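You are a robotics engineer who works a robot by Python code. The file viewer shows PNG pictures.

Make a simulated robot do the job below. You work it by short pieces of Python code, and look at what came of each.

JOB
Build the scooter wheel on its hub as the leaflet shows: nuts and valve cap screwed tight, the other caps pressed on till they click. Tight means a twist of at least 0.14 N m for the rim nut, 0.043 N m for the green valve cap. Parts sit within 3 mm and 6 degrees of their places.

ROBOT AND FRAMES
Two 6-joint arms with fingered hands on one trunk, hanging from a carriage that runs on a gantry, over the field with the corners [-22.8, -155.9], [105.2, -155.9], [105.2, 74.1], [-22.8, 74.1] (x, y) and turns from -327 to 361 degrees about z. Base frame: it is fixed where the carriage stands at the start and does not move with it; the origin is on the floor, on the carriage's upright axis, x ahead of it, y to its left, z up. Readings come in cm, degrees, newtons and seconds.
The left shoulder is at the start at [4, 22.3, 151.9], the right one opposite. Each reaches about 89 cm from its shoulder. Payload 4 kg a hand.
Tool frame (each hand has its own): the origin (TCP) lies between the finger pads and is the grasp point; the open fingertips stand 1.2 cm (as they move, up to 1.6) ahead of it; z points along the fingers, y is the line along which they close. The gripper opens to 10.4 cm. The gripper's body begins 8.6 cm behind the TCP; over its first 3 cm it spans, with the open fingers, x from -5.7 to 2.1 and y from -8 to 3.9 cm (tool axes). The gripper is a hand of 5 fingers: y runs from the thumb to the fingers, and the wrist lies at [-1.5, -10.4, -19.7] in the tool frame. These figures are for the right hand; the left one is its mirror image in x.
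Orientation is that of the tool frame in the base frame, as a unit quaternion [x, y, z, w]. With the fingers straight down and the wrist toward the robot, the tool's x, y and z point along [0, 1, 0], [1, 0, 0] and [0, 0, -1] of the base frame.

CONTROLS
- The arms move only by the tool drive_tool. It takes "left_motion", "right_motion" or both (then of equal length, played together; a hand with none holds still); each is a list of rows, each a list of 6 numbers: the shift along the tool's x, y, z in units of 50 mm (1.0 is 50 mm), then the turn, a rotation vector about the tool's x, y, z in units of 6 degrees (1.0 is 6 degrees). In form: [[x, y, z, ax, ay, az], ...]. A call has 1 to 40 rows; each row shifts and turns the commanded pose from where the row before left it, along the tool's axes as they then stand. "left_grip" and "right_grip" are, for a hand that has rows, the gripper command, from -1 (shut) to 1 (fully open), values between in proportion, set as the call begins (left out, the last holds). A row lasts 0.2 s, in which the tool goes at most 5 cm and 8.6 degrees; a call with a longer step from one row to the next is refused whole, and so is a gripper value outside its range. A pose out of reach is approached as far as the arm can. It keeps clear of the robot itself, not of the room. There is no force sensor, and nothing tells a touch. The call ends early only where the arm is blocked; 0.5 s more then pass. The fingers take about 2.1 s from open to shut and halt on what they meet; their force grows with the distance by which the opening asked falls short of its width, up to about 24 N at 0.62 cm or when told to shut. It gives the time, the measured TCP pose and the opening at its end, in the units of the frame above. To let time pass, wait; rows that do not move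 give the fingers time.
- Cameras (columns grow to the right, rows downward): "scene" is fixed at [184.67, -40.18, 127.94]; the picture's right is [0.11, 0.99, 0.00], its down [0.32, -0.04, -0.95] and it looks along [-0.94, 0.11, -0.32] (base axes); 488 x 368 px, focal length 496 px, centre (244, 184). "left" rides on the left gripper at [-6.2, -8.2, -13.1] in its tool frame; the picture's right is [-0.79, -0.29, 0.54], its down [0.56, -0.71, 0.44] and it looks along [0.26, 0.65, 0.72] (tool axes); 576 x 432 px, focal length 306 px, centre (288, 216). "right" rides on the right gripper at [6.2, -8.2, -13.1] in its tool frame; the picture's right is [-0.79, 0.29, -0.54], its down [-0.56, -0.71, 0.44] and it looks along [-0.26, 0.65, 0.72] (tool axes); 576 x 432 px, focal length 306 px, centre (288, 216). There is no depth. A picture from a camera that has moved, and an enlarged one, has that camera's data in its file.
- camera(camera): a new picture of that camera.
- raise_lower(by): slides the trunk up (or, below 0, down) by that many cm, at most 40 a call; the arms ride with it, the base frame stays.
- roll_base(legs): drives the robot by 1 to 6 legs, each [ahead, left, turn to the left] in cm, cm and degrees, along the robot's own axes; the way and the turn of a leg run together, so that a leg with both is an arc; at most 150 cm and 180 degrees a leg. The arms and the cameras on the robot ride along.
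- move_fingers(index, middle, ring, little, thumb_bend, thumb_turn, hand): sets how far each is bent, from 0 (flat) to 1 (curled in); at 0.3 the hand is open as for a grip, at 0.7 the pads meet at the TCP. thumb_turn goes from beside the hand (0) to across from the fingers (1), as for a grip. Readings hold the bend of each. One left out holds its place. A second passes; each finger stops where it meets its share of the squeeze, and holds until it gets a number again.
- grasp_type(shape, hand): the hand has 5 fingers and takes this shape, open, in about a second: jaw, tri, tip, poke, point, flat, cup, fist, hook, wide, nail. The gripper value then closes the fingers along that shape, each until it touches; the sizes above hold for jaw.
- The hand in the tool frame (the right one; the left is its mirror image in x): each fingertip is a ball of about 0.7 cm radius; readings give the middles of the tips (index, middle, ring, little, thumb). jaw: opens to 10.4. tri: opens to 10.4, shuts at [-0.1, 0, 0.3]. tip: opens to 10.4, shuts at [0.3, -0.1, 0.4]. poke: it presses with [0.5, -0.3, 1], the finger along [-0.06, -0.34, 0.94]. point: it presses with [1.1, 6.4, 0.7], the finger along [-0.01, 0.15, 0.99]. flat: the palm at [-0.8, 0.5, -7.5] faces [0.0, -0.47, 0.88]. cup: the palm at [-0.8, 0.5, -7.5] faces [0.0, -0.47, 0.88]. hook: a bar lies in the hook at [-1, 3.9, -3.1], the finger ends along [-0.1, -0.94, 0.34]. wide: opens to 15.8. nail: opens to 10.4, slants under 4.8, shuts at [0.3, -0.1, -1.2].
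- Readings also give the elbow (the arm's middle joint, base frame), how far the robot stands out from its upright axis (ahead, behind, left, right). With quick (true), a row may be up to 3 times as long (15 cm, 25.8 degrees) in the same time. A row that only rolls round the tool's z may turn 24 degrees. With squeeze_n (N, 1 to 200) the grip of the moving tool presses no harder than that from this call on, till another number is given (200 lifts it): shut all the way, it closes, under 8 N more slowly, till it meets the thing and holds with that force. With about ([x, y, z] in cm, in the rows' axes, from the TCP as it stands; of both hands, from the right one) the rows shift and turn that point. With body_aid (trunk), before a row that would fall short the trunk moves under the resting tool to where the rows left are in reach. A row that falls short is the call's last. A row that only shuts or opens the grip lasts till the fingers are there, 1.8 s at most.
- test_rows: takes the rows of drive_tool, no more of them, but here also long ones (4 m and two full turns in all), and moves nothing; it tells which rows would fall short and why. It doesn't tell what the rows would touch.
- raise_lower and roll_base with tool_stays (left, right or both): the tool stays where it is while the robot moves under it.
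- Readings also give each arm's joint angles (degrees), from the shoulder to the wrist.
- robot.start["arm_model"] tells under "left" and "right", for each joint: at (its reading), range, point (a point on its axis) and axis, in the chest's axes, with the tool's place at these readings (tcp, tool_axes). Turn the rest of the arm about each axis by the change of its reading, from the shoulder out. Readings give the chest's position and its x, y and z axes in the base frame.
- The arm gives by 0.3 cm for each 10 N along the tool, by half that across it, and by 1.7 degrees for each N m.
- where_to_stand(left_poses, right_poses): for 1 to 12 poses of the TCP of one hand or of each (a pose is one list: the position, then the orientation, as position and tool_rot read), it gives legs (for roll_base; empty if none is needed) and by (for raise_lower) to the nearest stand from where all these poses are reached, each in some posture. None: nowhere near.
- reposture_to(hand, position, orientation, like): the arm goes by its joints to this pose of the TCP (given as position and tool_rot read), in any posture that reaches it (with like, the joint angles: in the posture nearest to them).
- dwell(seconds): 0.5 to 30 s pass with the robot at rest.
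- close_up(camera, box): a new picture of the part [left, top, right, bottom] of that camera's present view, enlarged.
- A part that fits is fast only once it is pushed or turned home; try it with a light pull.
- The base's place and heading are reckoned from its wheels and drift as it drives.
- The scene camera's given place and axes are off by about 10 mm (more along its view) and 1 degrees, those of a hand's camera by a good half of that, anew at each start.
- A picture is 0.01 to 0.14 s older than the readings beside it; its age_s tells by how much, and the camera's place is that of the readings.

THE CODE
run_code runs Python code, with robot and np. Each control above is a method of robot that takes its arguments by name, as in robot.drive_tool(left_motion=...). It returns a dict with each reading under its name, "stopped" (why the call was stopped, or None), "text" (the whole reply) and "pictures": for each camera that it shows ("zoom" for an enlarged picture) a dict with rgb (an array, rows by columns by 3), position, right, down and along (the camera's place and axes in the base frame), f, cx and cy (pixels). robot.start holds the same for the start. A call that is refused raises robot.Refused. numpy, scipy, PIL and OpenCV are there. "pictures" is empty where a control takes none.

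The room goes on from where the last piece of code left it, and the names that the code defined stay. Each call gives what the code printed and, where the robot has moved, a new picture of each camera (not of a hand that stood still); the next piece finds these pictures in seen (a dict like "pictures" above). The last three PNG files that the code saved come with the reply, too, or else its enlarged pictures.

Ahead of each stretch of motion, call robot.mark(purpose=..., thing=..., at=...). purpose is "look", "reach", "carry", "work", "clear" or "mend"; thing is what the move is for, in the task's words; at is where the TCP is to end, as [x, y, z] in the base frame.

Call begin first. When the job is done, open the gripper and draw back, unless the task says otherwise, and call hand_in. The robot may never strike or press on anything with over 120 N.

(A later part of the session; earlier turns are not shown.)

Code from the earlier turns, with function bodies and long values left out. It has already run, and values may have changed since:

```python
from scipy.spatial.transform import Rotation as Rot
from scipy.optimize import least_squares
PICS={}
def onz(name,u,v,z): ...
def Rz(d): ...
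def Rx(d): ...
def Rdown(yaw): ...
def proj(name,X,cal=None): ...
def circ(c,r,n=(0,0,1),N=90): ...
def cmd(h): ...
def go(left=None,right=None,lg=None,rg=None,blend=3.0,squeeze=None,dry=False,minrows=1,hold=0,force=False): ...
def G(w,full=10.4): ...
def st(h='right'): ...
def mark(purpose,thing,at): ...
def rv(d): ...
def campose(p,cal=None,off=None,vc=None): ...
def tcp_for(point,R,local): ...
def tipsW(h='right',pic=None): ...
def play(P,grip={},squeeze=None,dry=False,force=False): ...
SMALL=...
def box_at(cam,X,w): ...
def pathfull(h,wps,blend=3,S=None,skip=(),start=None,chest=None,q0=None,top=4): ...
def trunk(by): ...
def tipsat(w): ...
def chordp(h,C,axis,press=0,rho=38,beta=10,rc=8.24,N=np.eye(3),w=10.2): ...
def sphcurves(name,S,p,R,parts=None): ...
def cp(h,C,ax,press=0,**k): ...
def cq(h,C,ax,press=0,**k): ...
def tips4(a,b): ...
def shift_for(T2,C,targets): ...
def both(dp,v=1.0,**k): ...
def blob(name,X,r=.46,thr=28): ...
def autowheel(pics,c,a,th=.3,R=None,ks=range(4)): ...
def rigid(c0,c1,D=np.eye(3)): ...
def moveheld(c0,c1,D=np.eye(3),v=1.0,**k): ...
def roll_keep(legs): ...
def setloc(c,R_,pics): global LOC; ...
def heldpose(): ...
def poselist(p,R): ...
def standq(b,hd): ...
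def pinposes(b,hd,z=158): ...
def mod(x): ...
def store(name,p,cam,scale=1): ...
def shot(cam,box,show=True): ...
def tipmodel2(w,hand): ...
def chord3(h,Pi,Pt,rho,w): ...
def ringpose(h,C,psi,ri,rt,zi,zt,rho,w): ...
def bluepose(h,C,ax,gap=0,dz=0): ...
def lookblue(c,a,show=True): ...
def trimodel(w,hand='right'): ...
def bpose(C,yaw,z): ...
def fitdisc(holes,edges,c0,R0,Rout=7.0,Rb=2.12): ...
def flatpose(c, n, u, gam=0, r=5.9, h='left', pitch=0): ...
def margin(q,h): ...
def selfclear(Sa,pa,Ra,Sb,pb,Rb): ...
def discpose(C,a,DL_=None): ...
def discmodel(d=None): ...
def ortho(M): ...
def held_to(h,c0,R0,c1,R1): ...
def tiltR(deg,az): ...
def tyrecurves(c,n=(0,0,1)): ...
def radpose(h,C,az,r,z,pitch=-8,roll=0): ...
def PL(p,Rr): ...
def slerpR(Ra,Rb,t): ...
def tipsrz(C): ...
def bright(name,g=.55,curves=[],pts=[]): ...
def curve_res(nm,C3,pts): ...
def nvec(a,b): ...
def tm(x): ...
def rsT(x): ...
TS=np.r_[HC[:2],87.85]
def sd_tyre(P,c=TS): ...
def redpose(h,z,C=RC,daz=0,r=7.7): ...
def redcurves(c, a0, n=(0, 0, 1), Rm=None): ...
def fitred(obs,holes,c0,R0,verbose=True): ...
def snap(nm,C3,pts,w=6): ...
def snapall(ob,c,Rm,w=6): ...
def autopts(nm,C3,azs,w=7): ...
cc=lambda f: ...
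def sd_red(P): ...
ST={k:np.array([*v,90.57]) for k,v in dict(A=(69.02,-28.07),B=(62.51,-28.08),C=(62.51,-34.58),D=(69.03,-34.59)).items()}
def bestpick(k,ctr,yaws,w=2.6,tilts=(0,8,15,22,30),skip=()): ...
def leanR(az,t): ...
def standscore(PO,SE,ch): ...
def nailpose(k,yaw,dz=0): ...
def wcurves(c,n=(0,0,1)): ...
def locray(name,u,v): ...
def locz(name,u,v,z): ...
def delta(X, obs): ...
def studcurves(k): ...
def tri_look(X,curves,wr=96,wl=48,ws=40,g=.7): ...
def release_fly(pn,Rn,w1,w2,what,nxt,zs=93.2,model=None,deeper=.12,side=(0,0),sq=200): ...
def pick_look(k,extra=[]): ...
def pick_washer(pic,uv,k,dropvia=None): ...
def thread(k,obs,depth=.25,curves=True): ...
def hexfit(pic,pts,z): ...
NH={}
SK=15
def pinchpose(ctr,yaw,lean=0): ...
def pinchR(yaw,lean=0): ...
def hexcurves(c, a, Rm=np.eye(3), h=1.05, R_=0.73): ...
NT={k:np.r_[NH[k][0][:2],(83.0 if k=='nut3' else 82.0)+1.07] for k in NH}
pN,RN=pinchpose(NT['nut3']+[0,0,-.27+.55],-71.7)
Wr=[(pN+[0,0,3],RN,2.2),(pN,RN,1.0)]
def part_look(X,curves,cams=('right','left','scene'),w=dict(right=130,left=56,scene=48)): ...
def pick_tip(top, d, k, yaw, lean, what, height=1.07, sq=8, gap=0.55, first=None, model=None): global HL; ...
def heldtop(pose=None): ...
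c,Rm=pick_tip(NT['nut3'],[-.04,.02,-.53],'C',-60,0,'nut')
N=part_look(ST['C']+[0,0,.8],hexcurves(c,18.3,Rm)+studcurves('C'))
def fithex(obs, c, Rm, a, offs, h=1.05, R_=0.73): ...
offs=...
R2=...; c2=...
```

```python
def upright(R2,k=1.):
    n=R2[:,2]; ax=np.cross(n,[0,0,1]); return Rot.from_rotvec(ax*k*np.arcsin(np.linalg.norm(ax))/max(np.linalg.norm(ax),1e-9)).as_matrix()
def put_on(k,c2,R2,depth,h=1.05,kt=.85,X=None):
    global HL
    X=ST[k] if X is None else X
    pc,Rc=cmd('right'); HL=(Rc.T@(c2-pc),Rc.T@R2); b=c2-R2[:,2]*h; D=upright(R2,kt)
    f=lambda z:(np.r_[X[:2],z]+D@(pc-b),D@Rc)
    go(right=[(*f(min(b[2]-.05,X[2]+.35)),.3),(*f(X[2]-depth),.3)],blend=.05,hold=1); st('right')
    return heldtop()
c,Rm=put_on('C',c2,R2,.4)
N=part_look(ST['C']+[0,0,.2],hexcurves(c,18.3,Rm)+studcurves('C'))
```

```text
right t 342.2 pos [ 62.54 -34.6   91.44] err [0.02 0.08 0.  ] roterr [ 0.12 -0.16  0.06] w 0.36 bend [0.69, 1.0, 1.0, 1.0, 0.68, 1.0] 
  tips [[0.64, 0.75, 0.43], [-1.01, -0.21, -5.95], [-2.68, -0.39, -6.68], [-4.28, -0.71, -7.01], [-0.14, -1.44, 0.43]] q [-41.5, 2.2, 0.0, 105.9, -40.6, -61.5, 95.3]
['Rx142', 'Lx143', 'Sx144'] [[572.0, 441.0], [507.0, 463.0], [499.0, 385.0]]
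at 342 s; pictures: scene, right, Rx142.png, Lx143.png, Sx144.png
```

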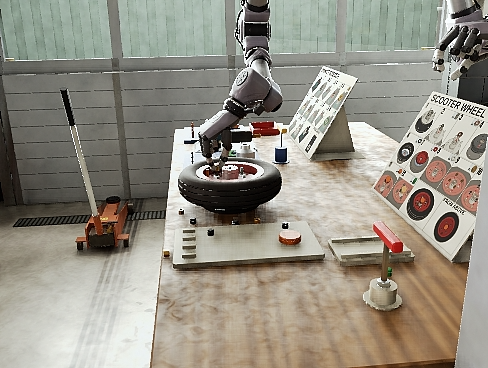

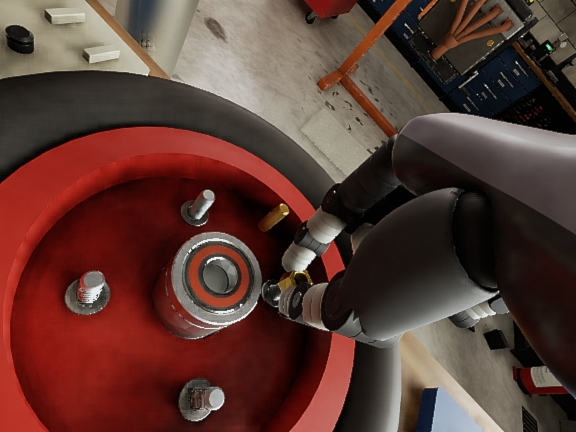

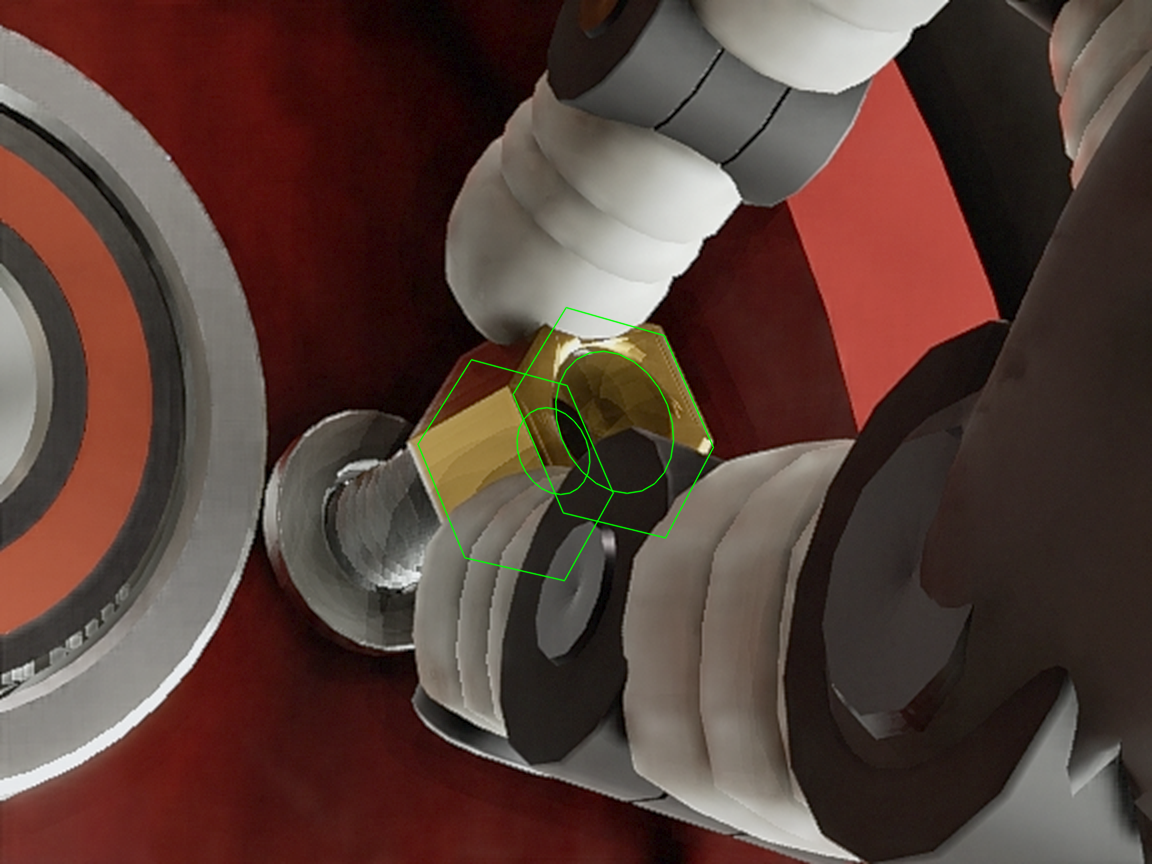

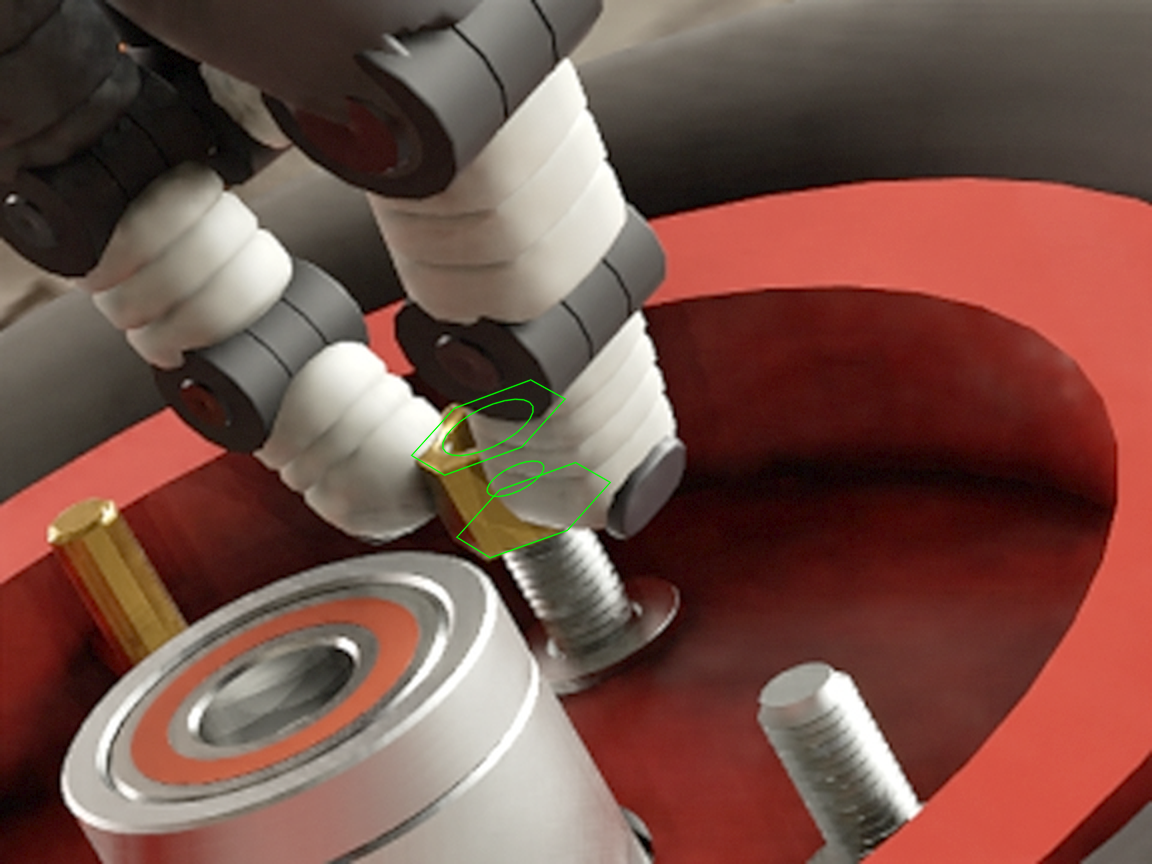

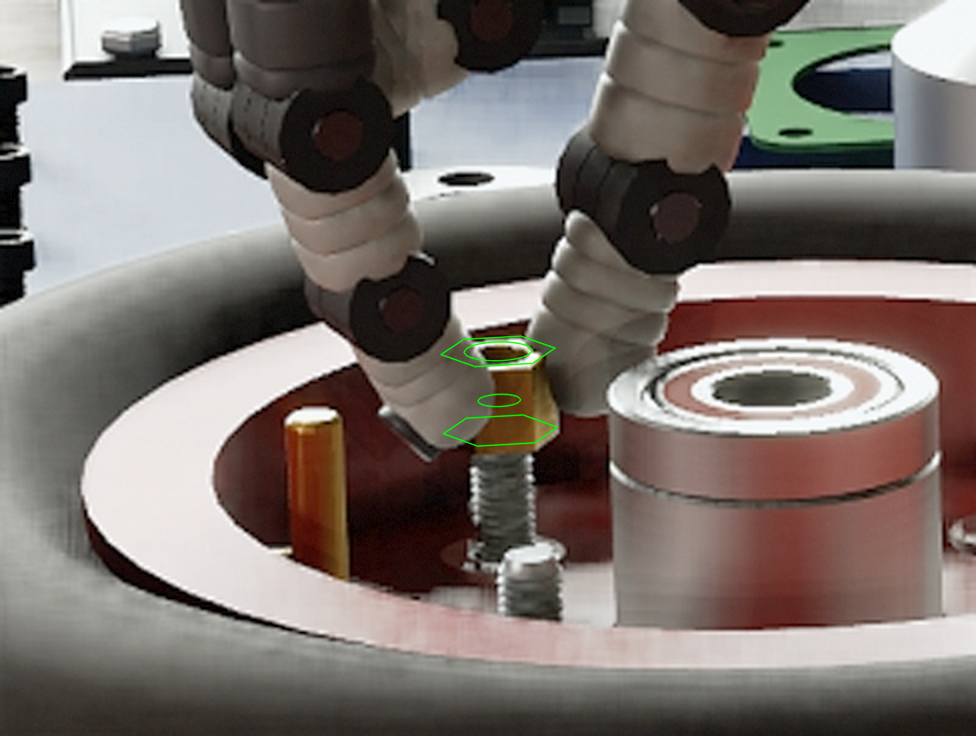

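```python
def outR(X): v=np.r_[X[:2]-TS[:2],0]; return v/np.linalg.norm(v)
pN,RN=pinchpose(NT['nut1']+[0,0,-.27+.45],25,20); o=outR(NT['nut1'])
pc,Rc=cmd('right')
Wr=[(np.r_[pc[:2],94.0],Rc,2.5),(np.r_[(pN+o*3.5)[:2],94.5],RN,4),(pN+o*2.8+[0,0,4.5],RN,3),(pN+o*.5+[0,0,.8],RN,1.5),(pN,RN,1)]
BL=[1.2,3,2,.5,.5]
Q=pathfull('right',Wr,BL,tipmodel2(2.3,'right'),skip=('nut1',),top=6)
mark('clear','nut',pc+[0,0,3])
play({'right':[(pc+[0,0,-.12],Rc)]*4},{'right':G(2.0)},squeeze=200); st('right')
b=shot('left',box_at('left',ST['C']-[0,0,.8],56),False); bright(b,.7); c=shot('scene',box_at('scene',ST['C']-[0,0,.5],48),False); bright(c,.7);a=shot('right',box_at('right',ST['C']-[0,0,.8],130),False); bright(a,.7)
```

```text
right rows 19 ikerr 0 qmin [-51.   2.  66. -40. -64. -59.] qmax [-19.  62. 113. 112. -12.  95.] [(0.46, 'thumb', 'tyre'), (0.48, 'thumb', 'table'), (0.61, 'index', 'table'), (0.79, 'index', 'valve'), (1.03, 'thumb', 'studs'), (1.12, 'index', 'studs')]
right t 343.5 pos [ 62.55 -34.69  91.27] err [ 0.03 -0.01 -0.05] roterr [ 0.23 -0.15  0.06] w 1.98 bend [0.63, 0.96, 0.98, 1.0, 0.62, 1.0] 
  tips [[0.68, 1.67, 0.34], [-0.97, -0.22, -5.16], [-2.73, -0.53, -5.99], [-4.3, -0.7, -6.69], [-0.01, -1.94, 0.26]] q [-41.5, 2.2, 0.0, 105.7, -40.6, -61.4, 95.4]
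at 343 s; pictures: scene, right, Lx145.png, Sx146.png, Rx147.png
```

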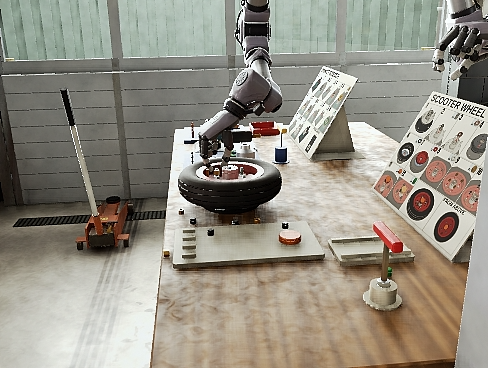

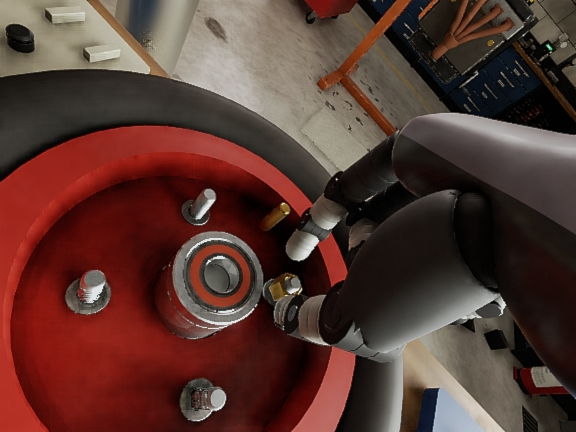

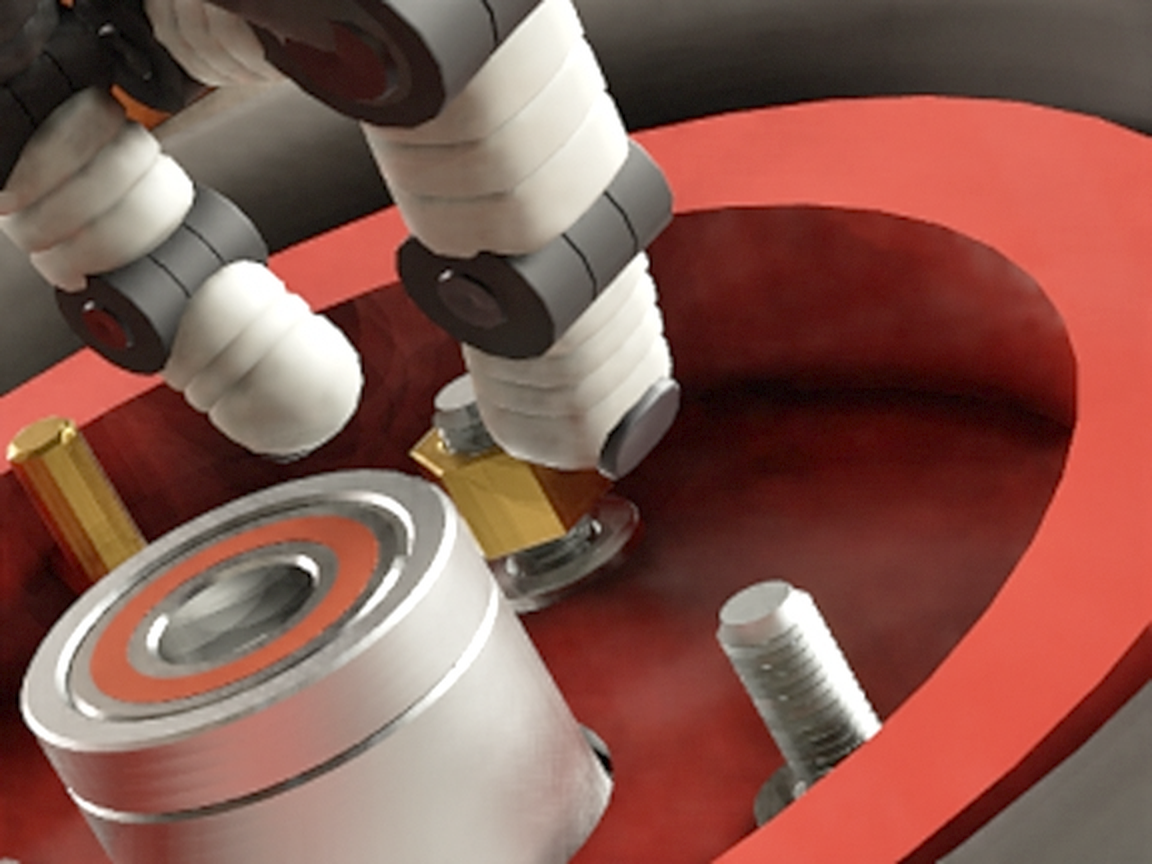

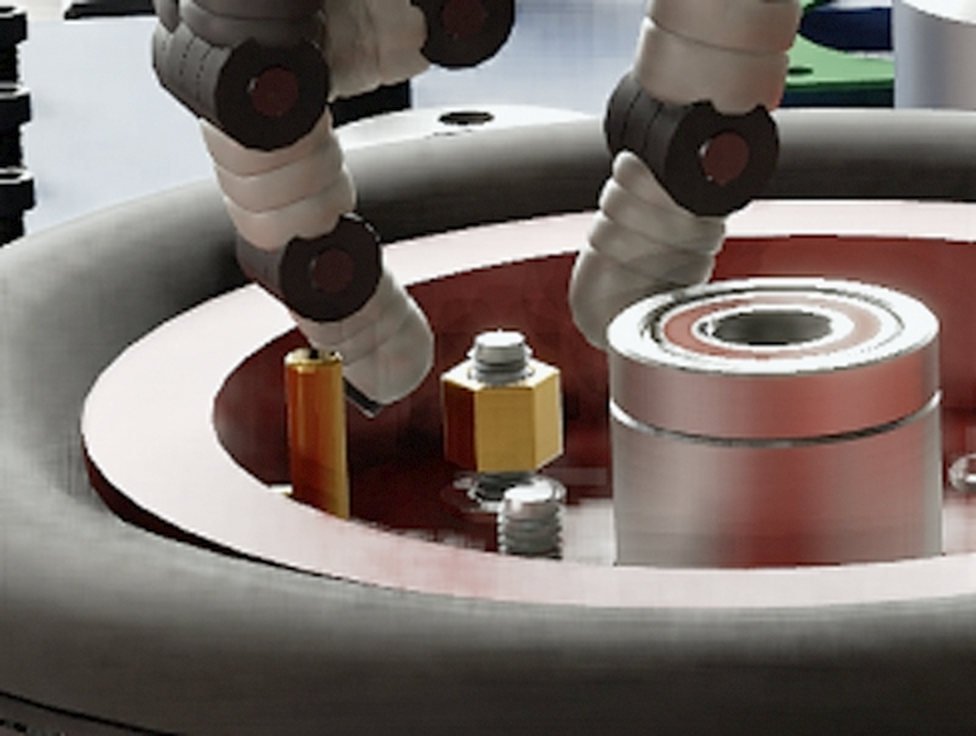

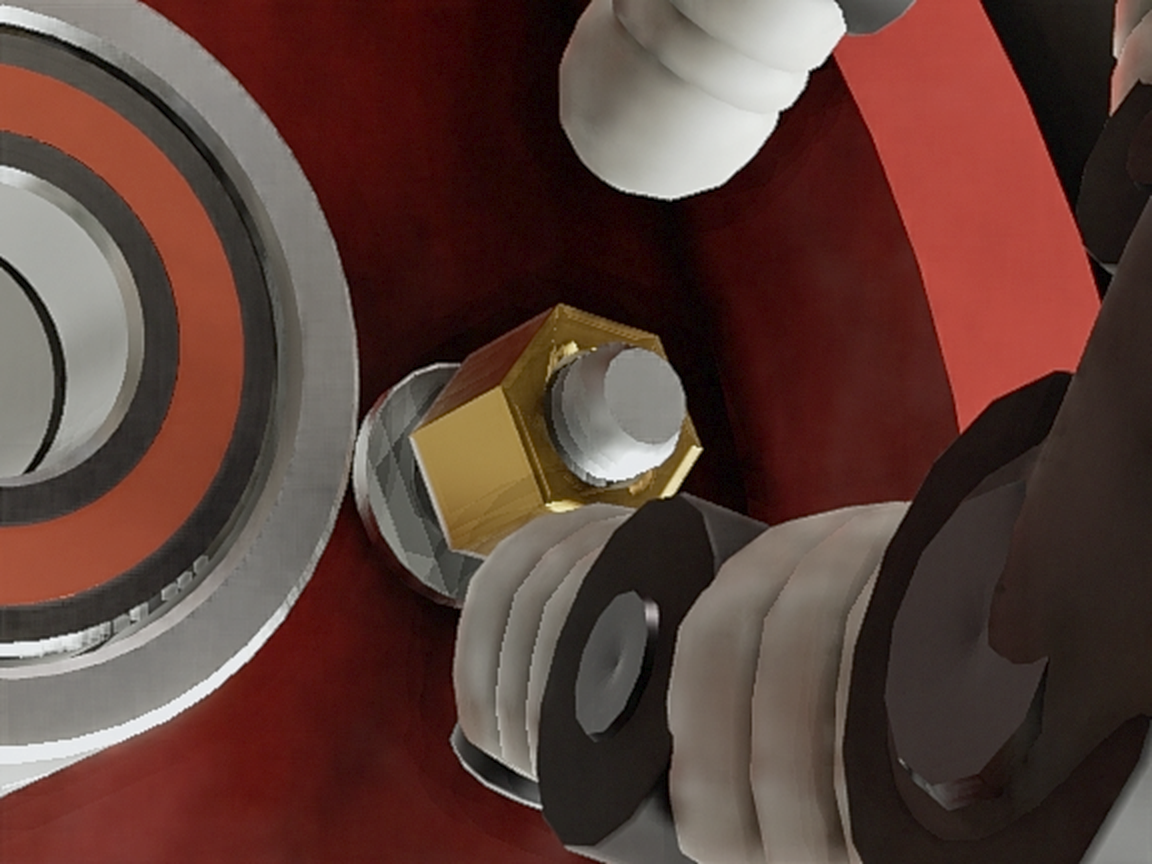

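```python
NUTZ={'C':onz('Rx147',560,305,90.1)}
nc=hexfit('Rx147',[(560,305),(657,335),(702,448),(652,533),(549,508),(504,389)],90.1)
pc,Rc=cmd('right'); best=None
for ym,lm,xy in((25,0,(66,-37)),(35,0,(66,-38)),(20,-8,(66,-36)),(40,5,(68,-40))):
    Wr=[(np.r_[pc[:2],94.0],Rc,2.5),(np.r_[xy,94.5],pinchR(ym,lm),4),(np.r_[(pN+o*3.5)[:2],93.5],RN,4),(pN+o*2.8+[0,0,4.5],RN,3),(pN+o*.5+[0,0,.8],RN,1.5),(pN,RN,1)]
    BL=[1.2,4,3,2,.5,.5]
    Q=pathfull('right',Wr,BL,tipmodel2(2.3,'right'),skip=('nut1',),top=3)
    if best is None or Q[:,4].max()<best[0]-3: best=(Q[:,4].max(),Wr)
Wr=best[1]; mark('reach','nut',pN)
go(right=Wr,blend=BL,rg=G(2.3),hold=1); st('right')
N=part_look(NT['nut1'],hexcurves(NT['nut1'],-4.9),('right','scene')); print((tipsW('right',N[0])[[0,4]]-NT['nut1']).round(2))
```

```text
Rx147 centre [ 62.51 -34.66  90.1 ] R [0.75 0.75 0.74 0.75 0.76 0.74] corner az -28.4 flat normal 1.6
right rows 21 ikerr 0 qmin [-55.   2.  66. -40. -64. -59.] qmax [-19.  61. 112. 112. -11.  95.] [(0.46, 'thumb', 'tyre'), (0.48, 'thumb', 'table'), (0.61, 'index', 'table')]
right rows 22 ikerr 0 qmin [-56.   2.  66. -40. -64. -59.] qmax [-19.  62. 112. 112.  -9.  95.] [(0.46, 'thumb', 'tyre'), (0.48, 'thumb', 'table'), (0.61, 'index', 'table')]
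right rows 21 ikerr 0 qmin [-54.   2.  66. -40. -64. -59.] qmax [-19.  60. 112. 110. -11.  95.] [(0.46, 'thumb', 'tyre'), (0.48, 'thumb', 'table'), (0.61, 'index', 'table')]
right rows 22 ikerr 0 qmin [-54.   2.  66. -40. -64. -59.] qmax [-19.  63. 113. 113. -11.  95.] [(0.46, 'thumb', 'tyre'), (0.48, 'thumb', 'table'), (0.61, 'index', 'table')]
right t 348.7 pos [ 71.27 -44.23  83.31] err [ 0.06  0.1  -0.17] roterr [ 0.08 -0.08  0.24] w 2.14 bend [0.62, 0.93, 0.95, 0.96, 0.62, 1.0] 
  tips [[0.7, 1.85, 0.48], [-0.92, -0.23, -4.72], [-2.64, -0.68, -5.6], [-4.23, -0.91, -6.2], [-0.07, -1.99, 0.32]] q [-18.7, 40.6, 0.0, 66.0, 102.4, -41.3, -59.3]
['Rx148', 'Sx149'] [[566.0, 428.0], [494.0, 382.0]]
[[ 1.9   0.78  0.01]
 [-1.76 -0.64 -0.01]]
at 349 s; pictures: scene, right, Rx148.png, Sx149.png
```

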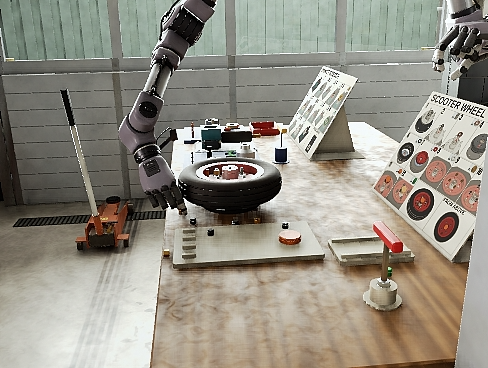

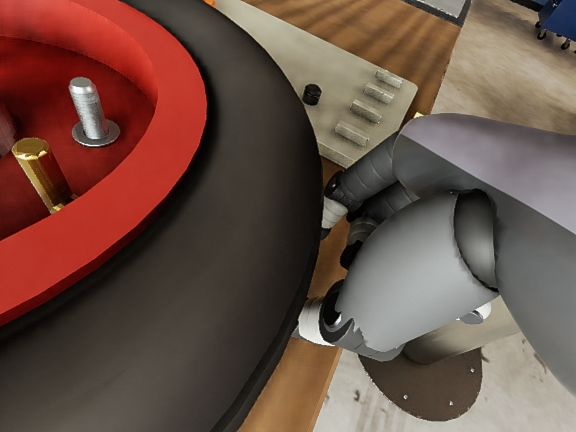

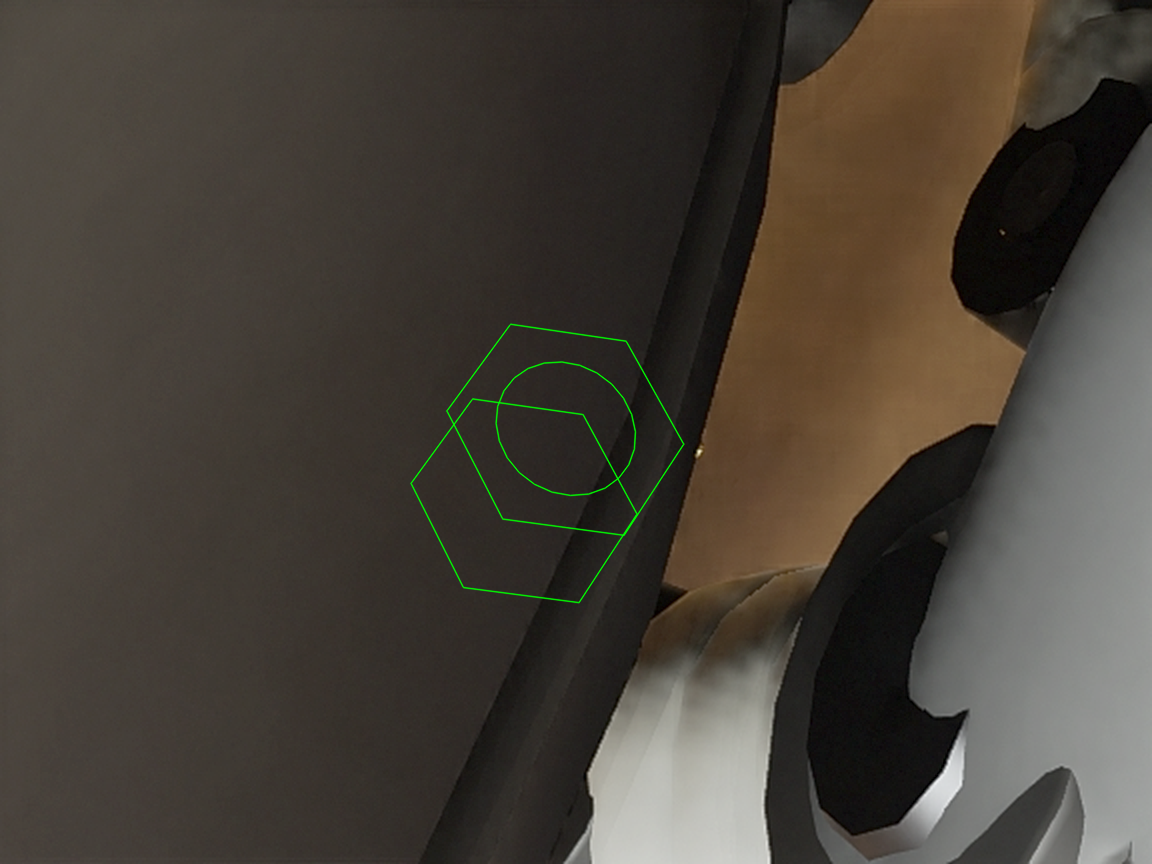

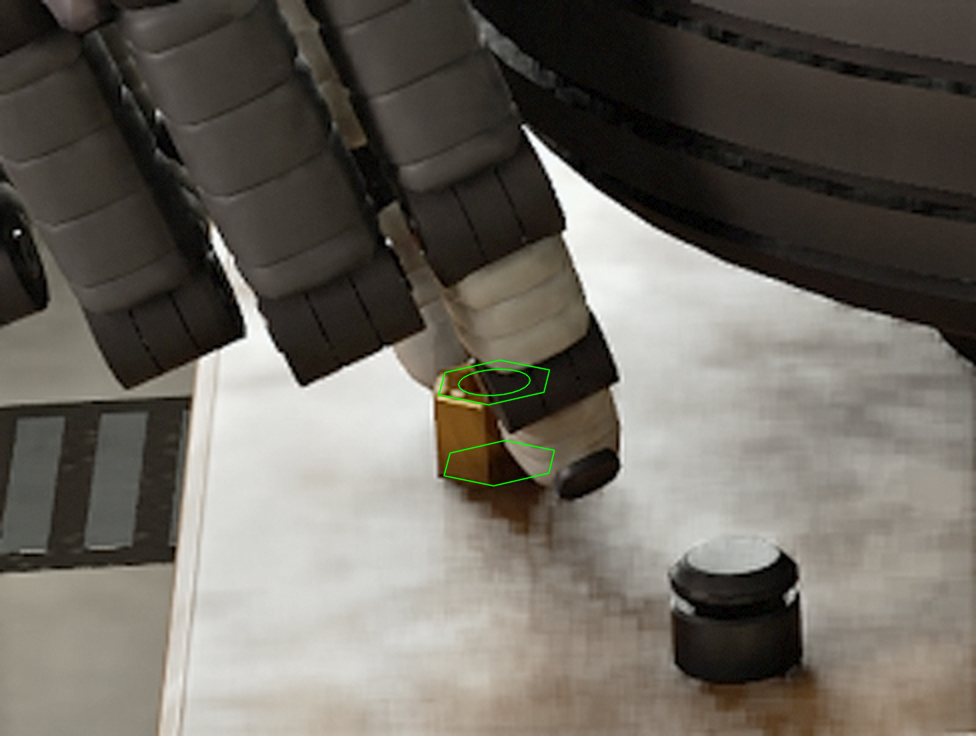

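```python
SMALL.pop('nut1'); SMALL['nC']=(ST['C'][:2],.75,90.1)
c,Rm=pick_tip(NT['nut1']+[0,-.06,0],[-.05,-.13,-.28],'A',-45,20,'nut',first=o*3.0+[0,0,4.0])
N=part_look(ST['A']+[0,0,.8],hexcurves(c,-4.9,Rm)+studcurves('A')); print([proj(n,c).round().tolist() for n in N],[proj(n,ST['A']).round().tolist() for n in N])
```

```text
right t 351.5 pos [ 71.15 -44.48  83.25] err [-0.01 -0.02  0.05] roterr [-0.03  0.29  0.47] w 0.49 bend [0.69, 1.0, 1.0, 1.0, 0.68, 1.0] 
  tips [[0.57, 0.8, 0.41], [-1.07, -0.29, -5.86], [-2.77, -0.49, -6.45], [-4.24, -0.81, -6.96], [0.15, -1.51, 0.41]] q [-18.2, 40.6, 0.0, 64.9, 102.4, -41.8, -59.6]
right rows 15 ikerr 0 qmin [-48.  -0.  66. -41. -41. -59.] qmax [-19.  61. 111. 109. -10.  96.] [(0.19, 'part', 'studs'), (0.41, 'thumb', 'tyre'), (0.92, 'index', 'tyre'), (0.94, 'index', 'studs')]
right t 355.3 pos [ 68.6  -28.27  92.35] err [-0.07  0.05  0.03] roterr [ 0.2  -0.04  0.21] w 0.72 bend [0.69, 0.99, 1.0, 1.0, 0.66, 1.0] 
  tips [[0.63, 0.9, 0.39], [-1.0, -0.33, -5.62], [-2.73, -0.53, -6.27], [-4.15, -0.78, -6.85], [0.15, -1.42, 0.27]] q [-44.0, 0.0, 0.0, 105.7, -40.8, -33.8, 96.0]
['Rx150', 'Lx151', 'Sx152'] [[570.0, 423.0], [521.0, 449.0], [493.0, 384.0]]
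[[602.0, 366.0], [480.0, 383.0], [492.0, 320.0]] [[542.0, 475.0], [560.0, 513.0], [494.0, 447.0]]
at 355 s; pictures: scene, right, Rx150.png, Lx151.png, Sx152.png
```

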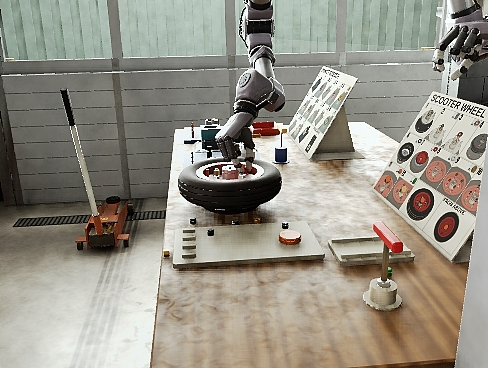

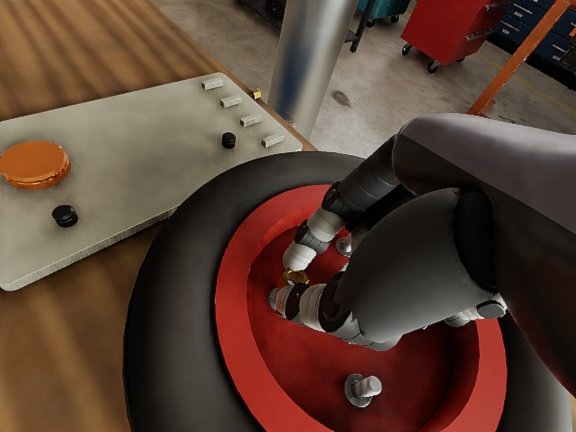

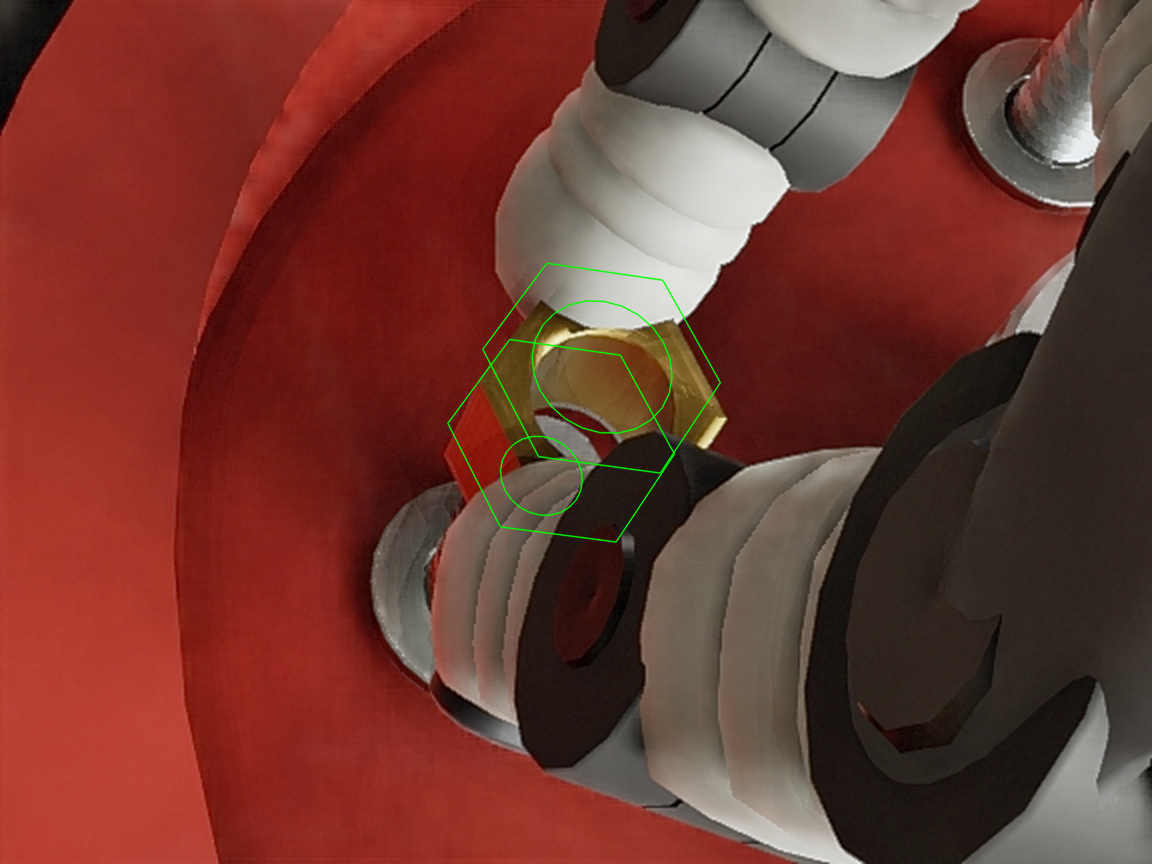

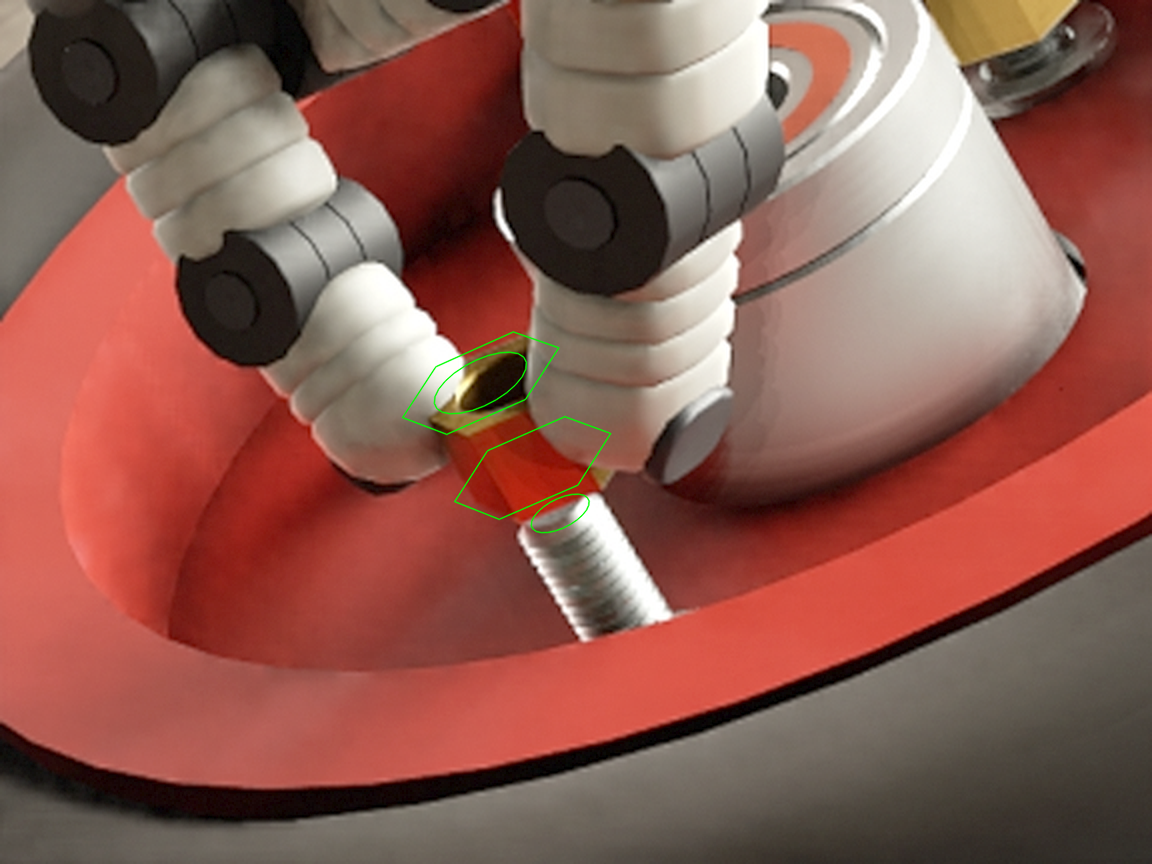

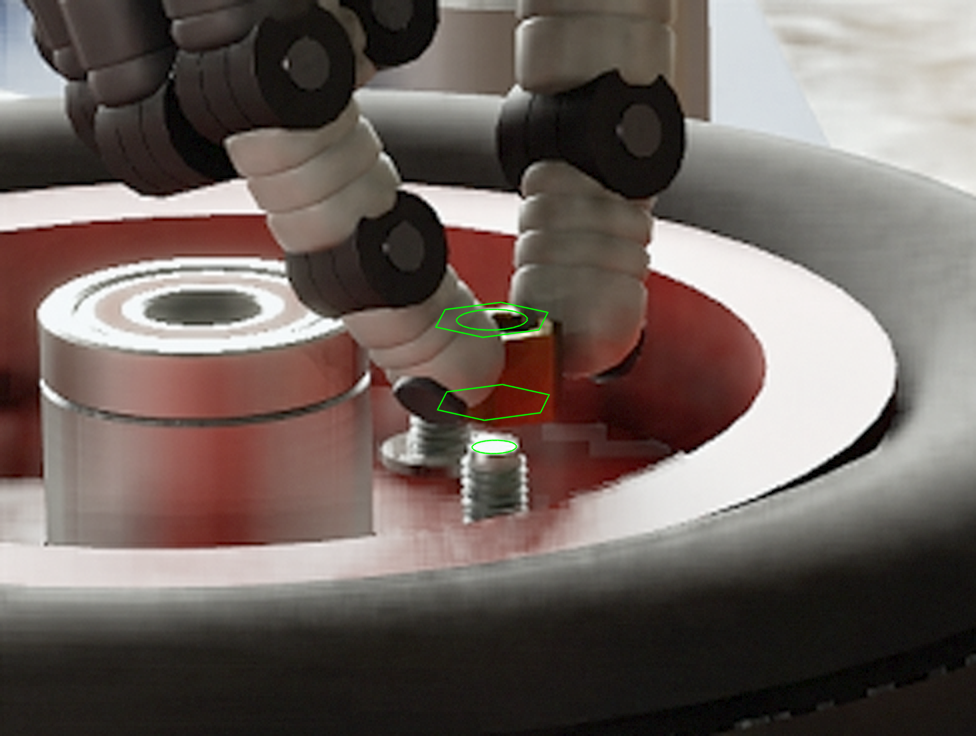

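```python
offs={'Rx150':np.array([555,455])-proj('Rx150',ST['A']),'Lx151':np.array([556,512])-proj('Lx151',ST['A']),'Sx152':np.array([495,445])-proj('Sx152',ST['A'])}; print(offs)
c2,R2=fithex([('Rx150','t',541,301),('Rx150','t',674,320),('Rx150','t',727,418),('Rx150','t',481,388),('Rx150','b',445,455),('Lx151','t',431,421),('Lx151','t',470,436),('Lx151','b',522,523),('Lx151','b',600,490),('Lx151','c',496,381),('Sx152','c',510,322),('Sx152','t',553,333),('Sx152','b',553,419)],c,Rm,-4.9,offs)
if np.linalg.norm((c2-c)[:2])<.6:
    c,Rm=put_on('A',c2,R2,.5)
    N=part_look(ST['A']+[0,0,.2],hexcurves(c,-4.9,Rm)+studcurves('A'),('left','scene'))
```

```text
{'Rx150': array([ 13.42, -20.45]), 'Lx151': array([-4.16, -1.43]), 'Sx152': array([ 0.68, -1.95])}
top [ 68.82 -27.85  92.09] bottom [ 68.81 -27.86  91.04] tilt [0.6 0.4] turn -2.9 res [ 2.1 -1.5 -0.3 -1.2 -0.4  0.   0.7 -1.9  1.2 -1.  -0.3 -0.1  0.4  1.1  0.7  0.4  1.   0.5  3.1  1.7 -0.1 -0.5  0.6 -0.3  0.8 -1.4 -0.   0.1 -0.3]
right t 356.6 pos [ 68.9  -28.51  91.24] err [ 0.05  0.03 -0.1 ] roterr [-0.07  0.17  0.3 ] w 0.72 bend [0.69, 0.99, 1.0, 1.0, 0.66, 1.0] 
  tips [[0.63, 0.9, 0.39], [-1.0, -0.33, -5.62], [-2.73, -0.53, -6.27], [-4.15, -0.78, -6.85], [0.15, -1.42, 0.27]] q [-43.2, 0.7, 0.0, 103.0, -42.7, -32.3, 99.1]
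['Lx153', 'Sx154'] [[528.0, 456.0], [494.0, 370.0]]
at 357 s; pictures: scene, right, Lx153.png, Sx154.png
```

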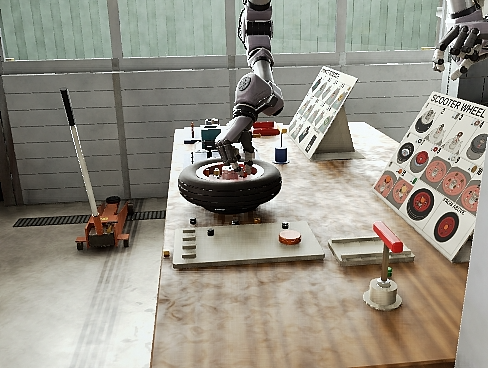

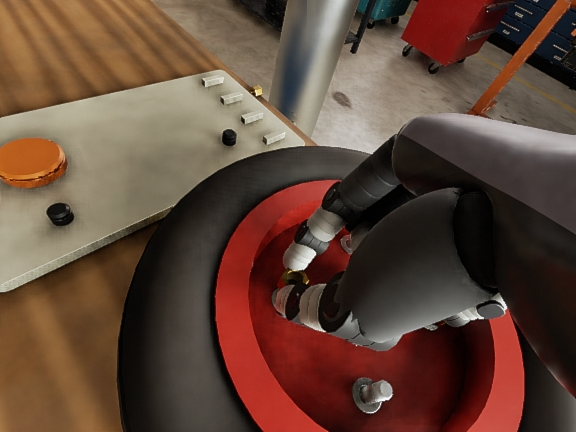

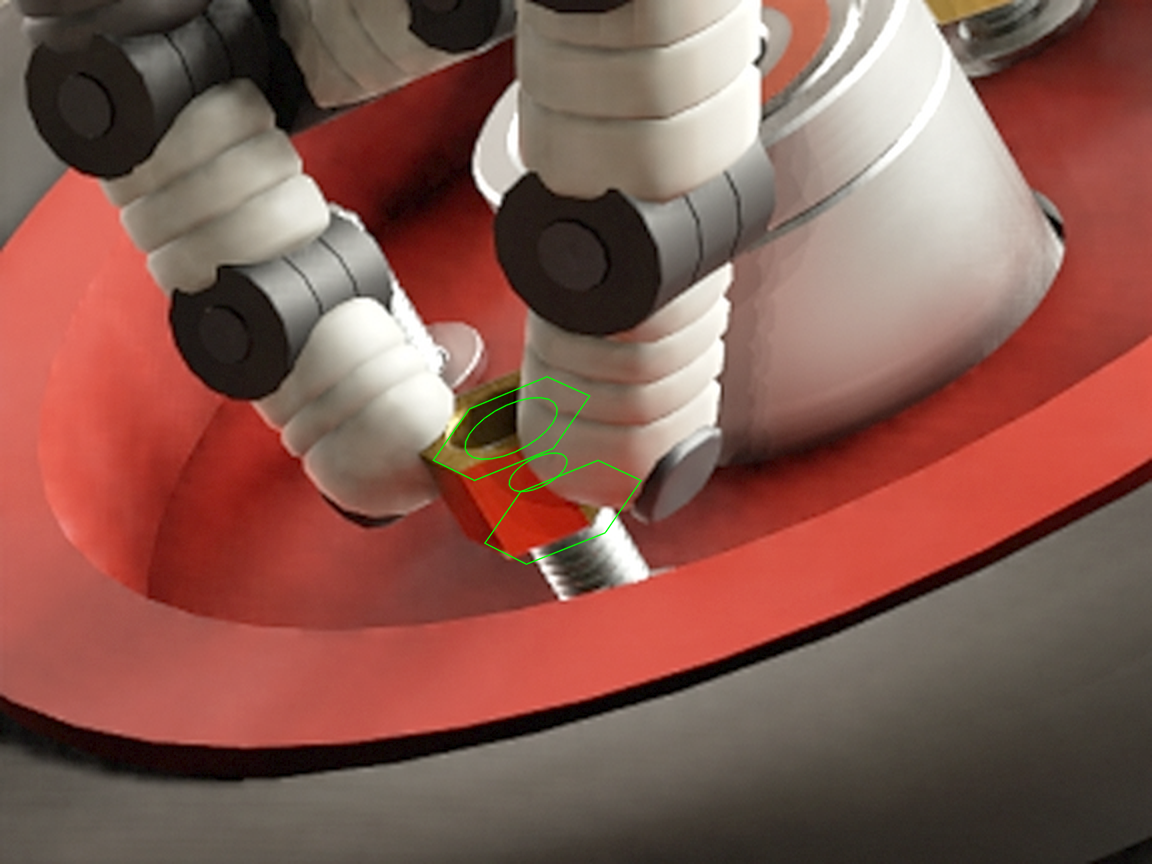

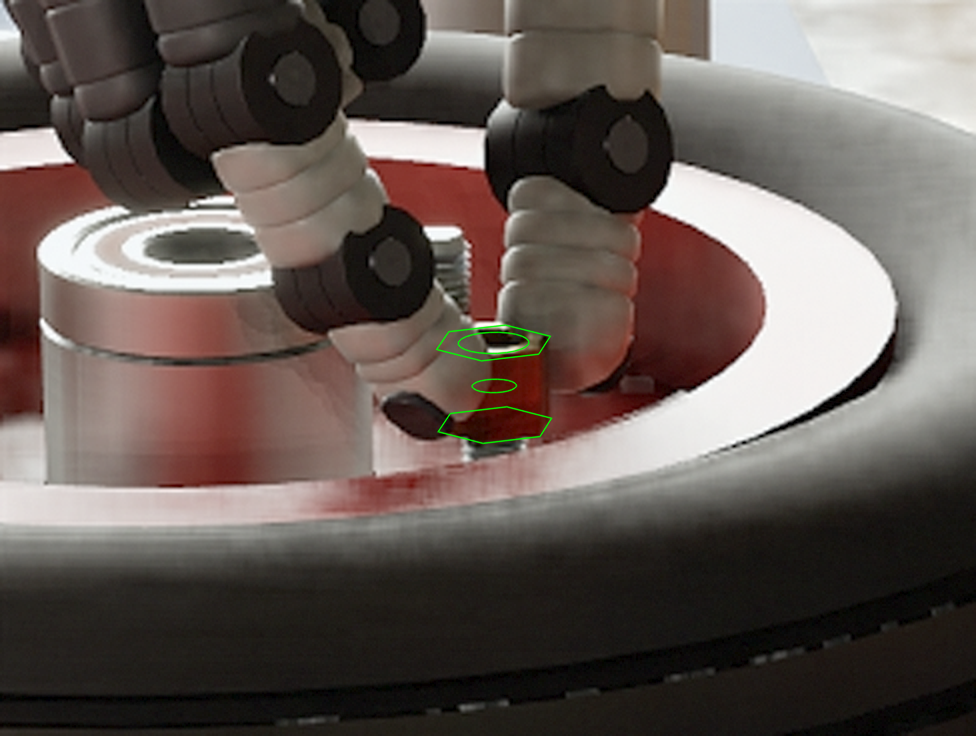

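```python
def release_tip(pN,RN,o,what,nxt,skip,w2=2.3,w1=2.0,deeper=.1,out=2.2,zs=94.2):
    pc,Rc=cmd('right')
    Wr=[(np.r_[pc[:2],zs],Rc,2.5),(np.r_[(pN+o*(out+.5))[:2],zs],RN,4),(pN+o*out+[0,0,4.5],RN,3),(pN+o*out*.15+[0,0,.9],RN,1.5),(pN,RN,1)]
    BL=[1.2,3,2,.5,.5]
    pathfull('right',Wr,BL,tipmodel2(w2,'right'),skip=skip,top=6)
    mark('clear',what,pc+[0,0,3]); play({'right':[(pc+[0,0,-deeper],Rc)]*4},{'right':G(w1)},squeeze=200)
    mark('reach',nxt,pN); go(right=Wr,blend=BL,rg=G(w2),hold=1); st('right')
SMALL['nA']=(ST['A'][:2],.75,90.1)
pN,RN=pinchpose(NT['nut2']+[0,0,-.27+.45],94,15); o=outR(NT['nut2'])
release_tip(pN,RN,o,'nut','nut',('nut2',),out=1.6)
N=part_look(NT['nut2'],hexcurves(NT['nut2'],.5),('right','left','scene')); print((tipsW('right',N[0])[[0,4]]-NT['nut2']).round(2))
```

```text
right rows 26 ikerr 0 qmin [-45.   1.  60. -41. -95. -90.] qmax [ 10.  31. 115.  66. -29.  97.] [(0.46, 'thumb', 'table'), (0.56, 'thumb', 'tyre'), (0.61, 'index', 'table'), (1.06, 'thumb', 'studs'), (1.33, 'thumb', 'nA'), (1.49, 'index', 'studs')]
right t 364.1 pos [ 80.36 -26.46  83.5 ] err [ 0.13 -0.08 -0.01] roterr [0.22 0.05 0.28] w 2.0 bend [0.61, 0.93, 0.95, 0.96, 0.63, 1.0] 
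  tips [[0.68, 1.78, 0.39], [-1.0, -0.41, -4.66], [-2.59, -0.69, -5.48], [-4.07, -0.87, -6.18], [0.04, -1.93, 0.44]] q [9.8, 15.4, 0.0, 59.2, 54.2, -84.9, -90.5]
['Rx155', 'Lx156', 'Sx157'] [[596.0, 430.0], [537.0, 449.0], [491.0, 375.0]]
[[ 0.    1.84  0.19]
 [-0.13 -1.92 -0.03]]
at 364 s; pictures: scene, right, Rx155.png, Lx156.png, Sx157.png
```

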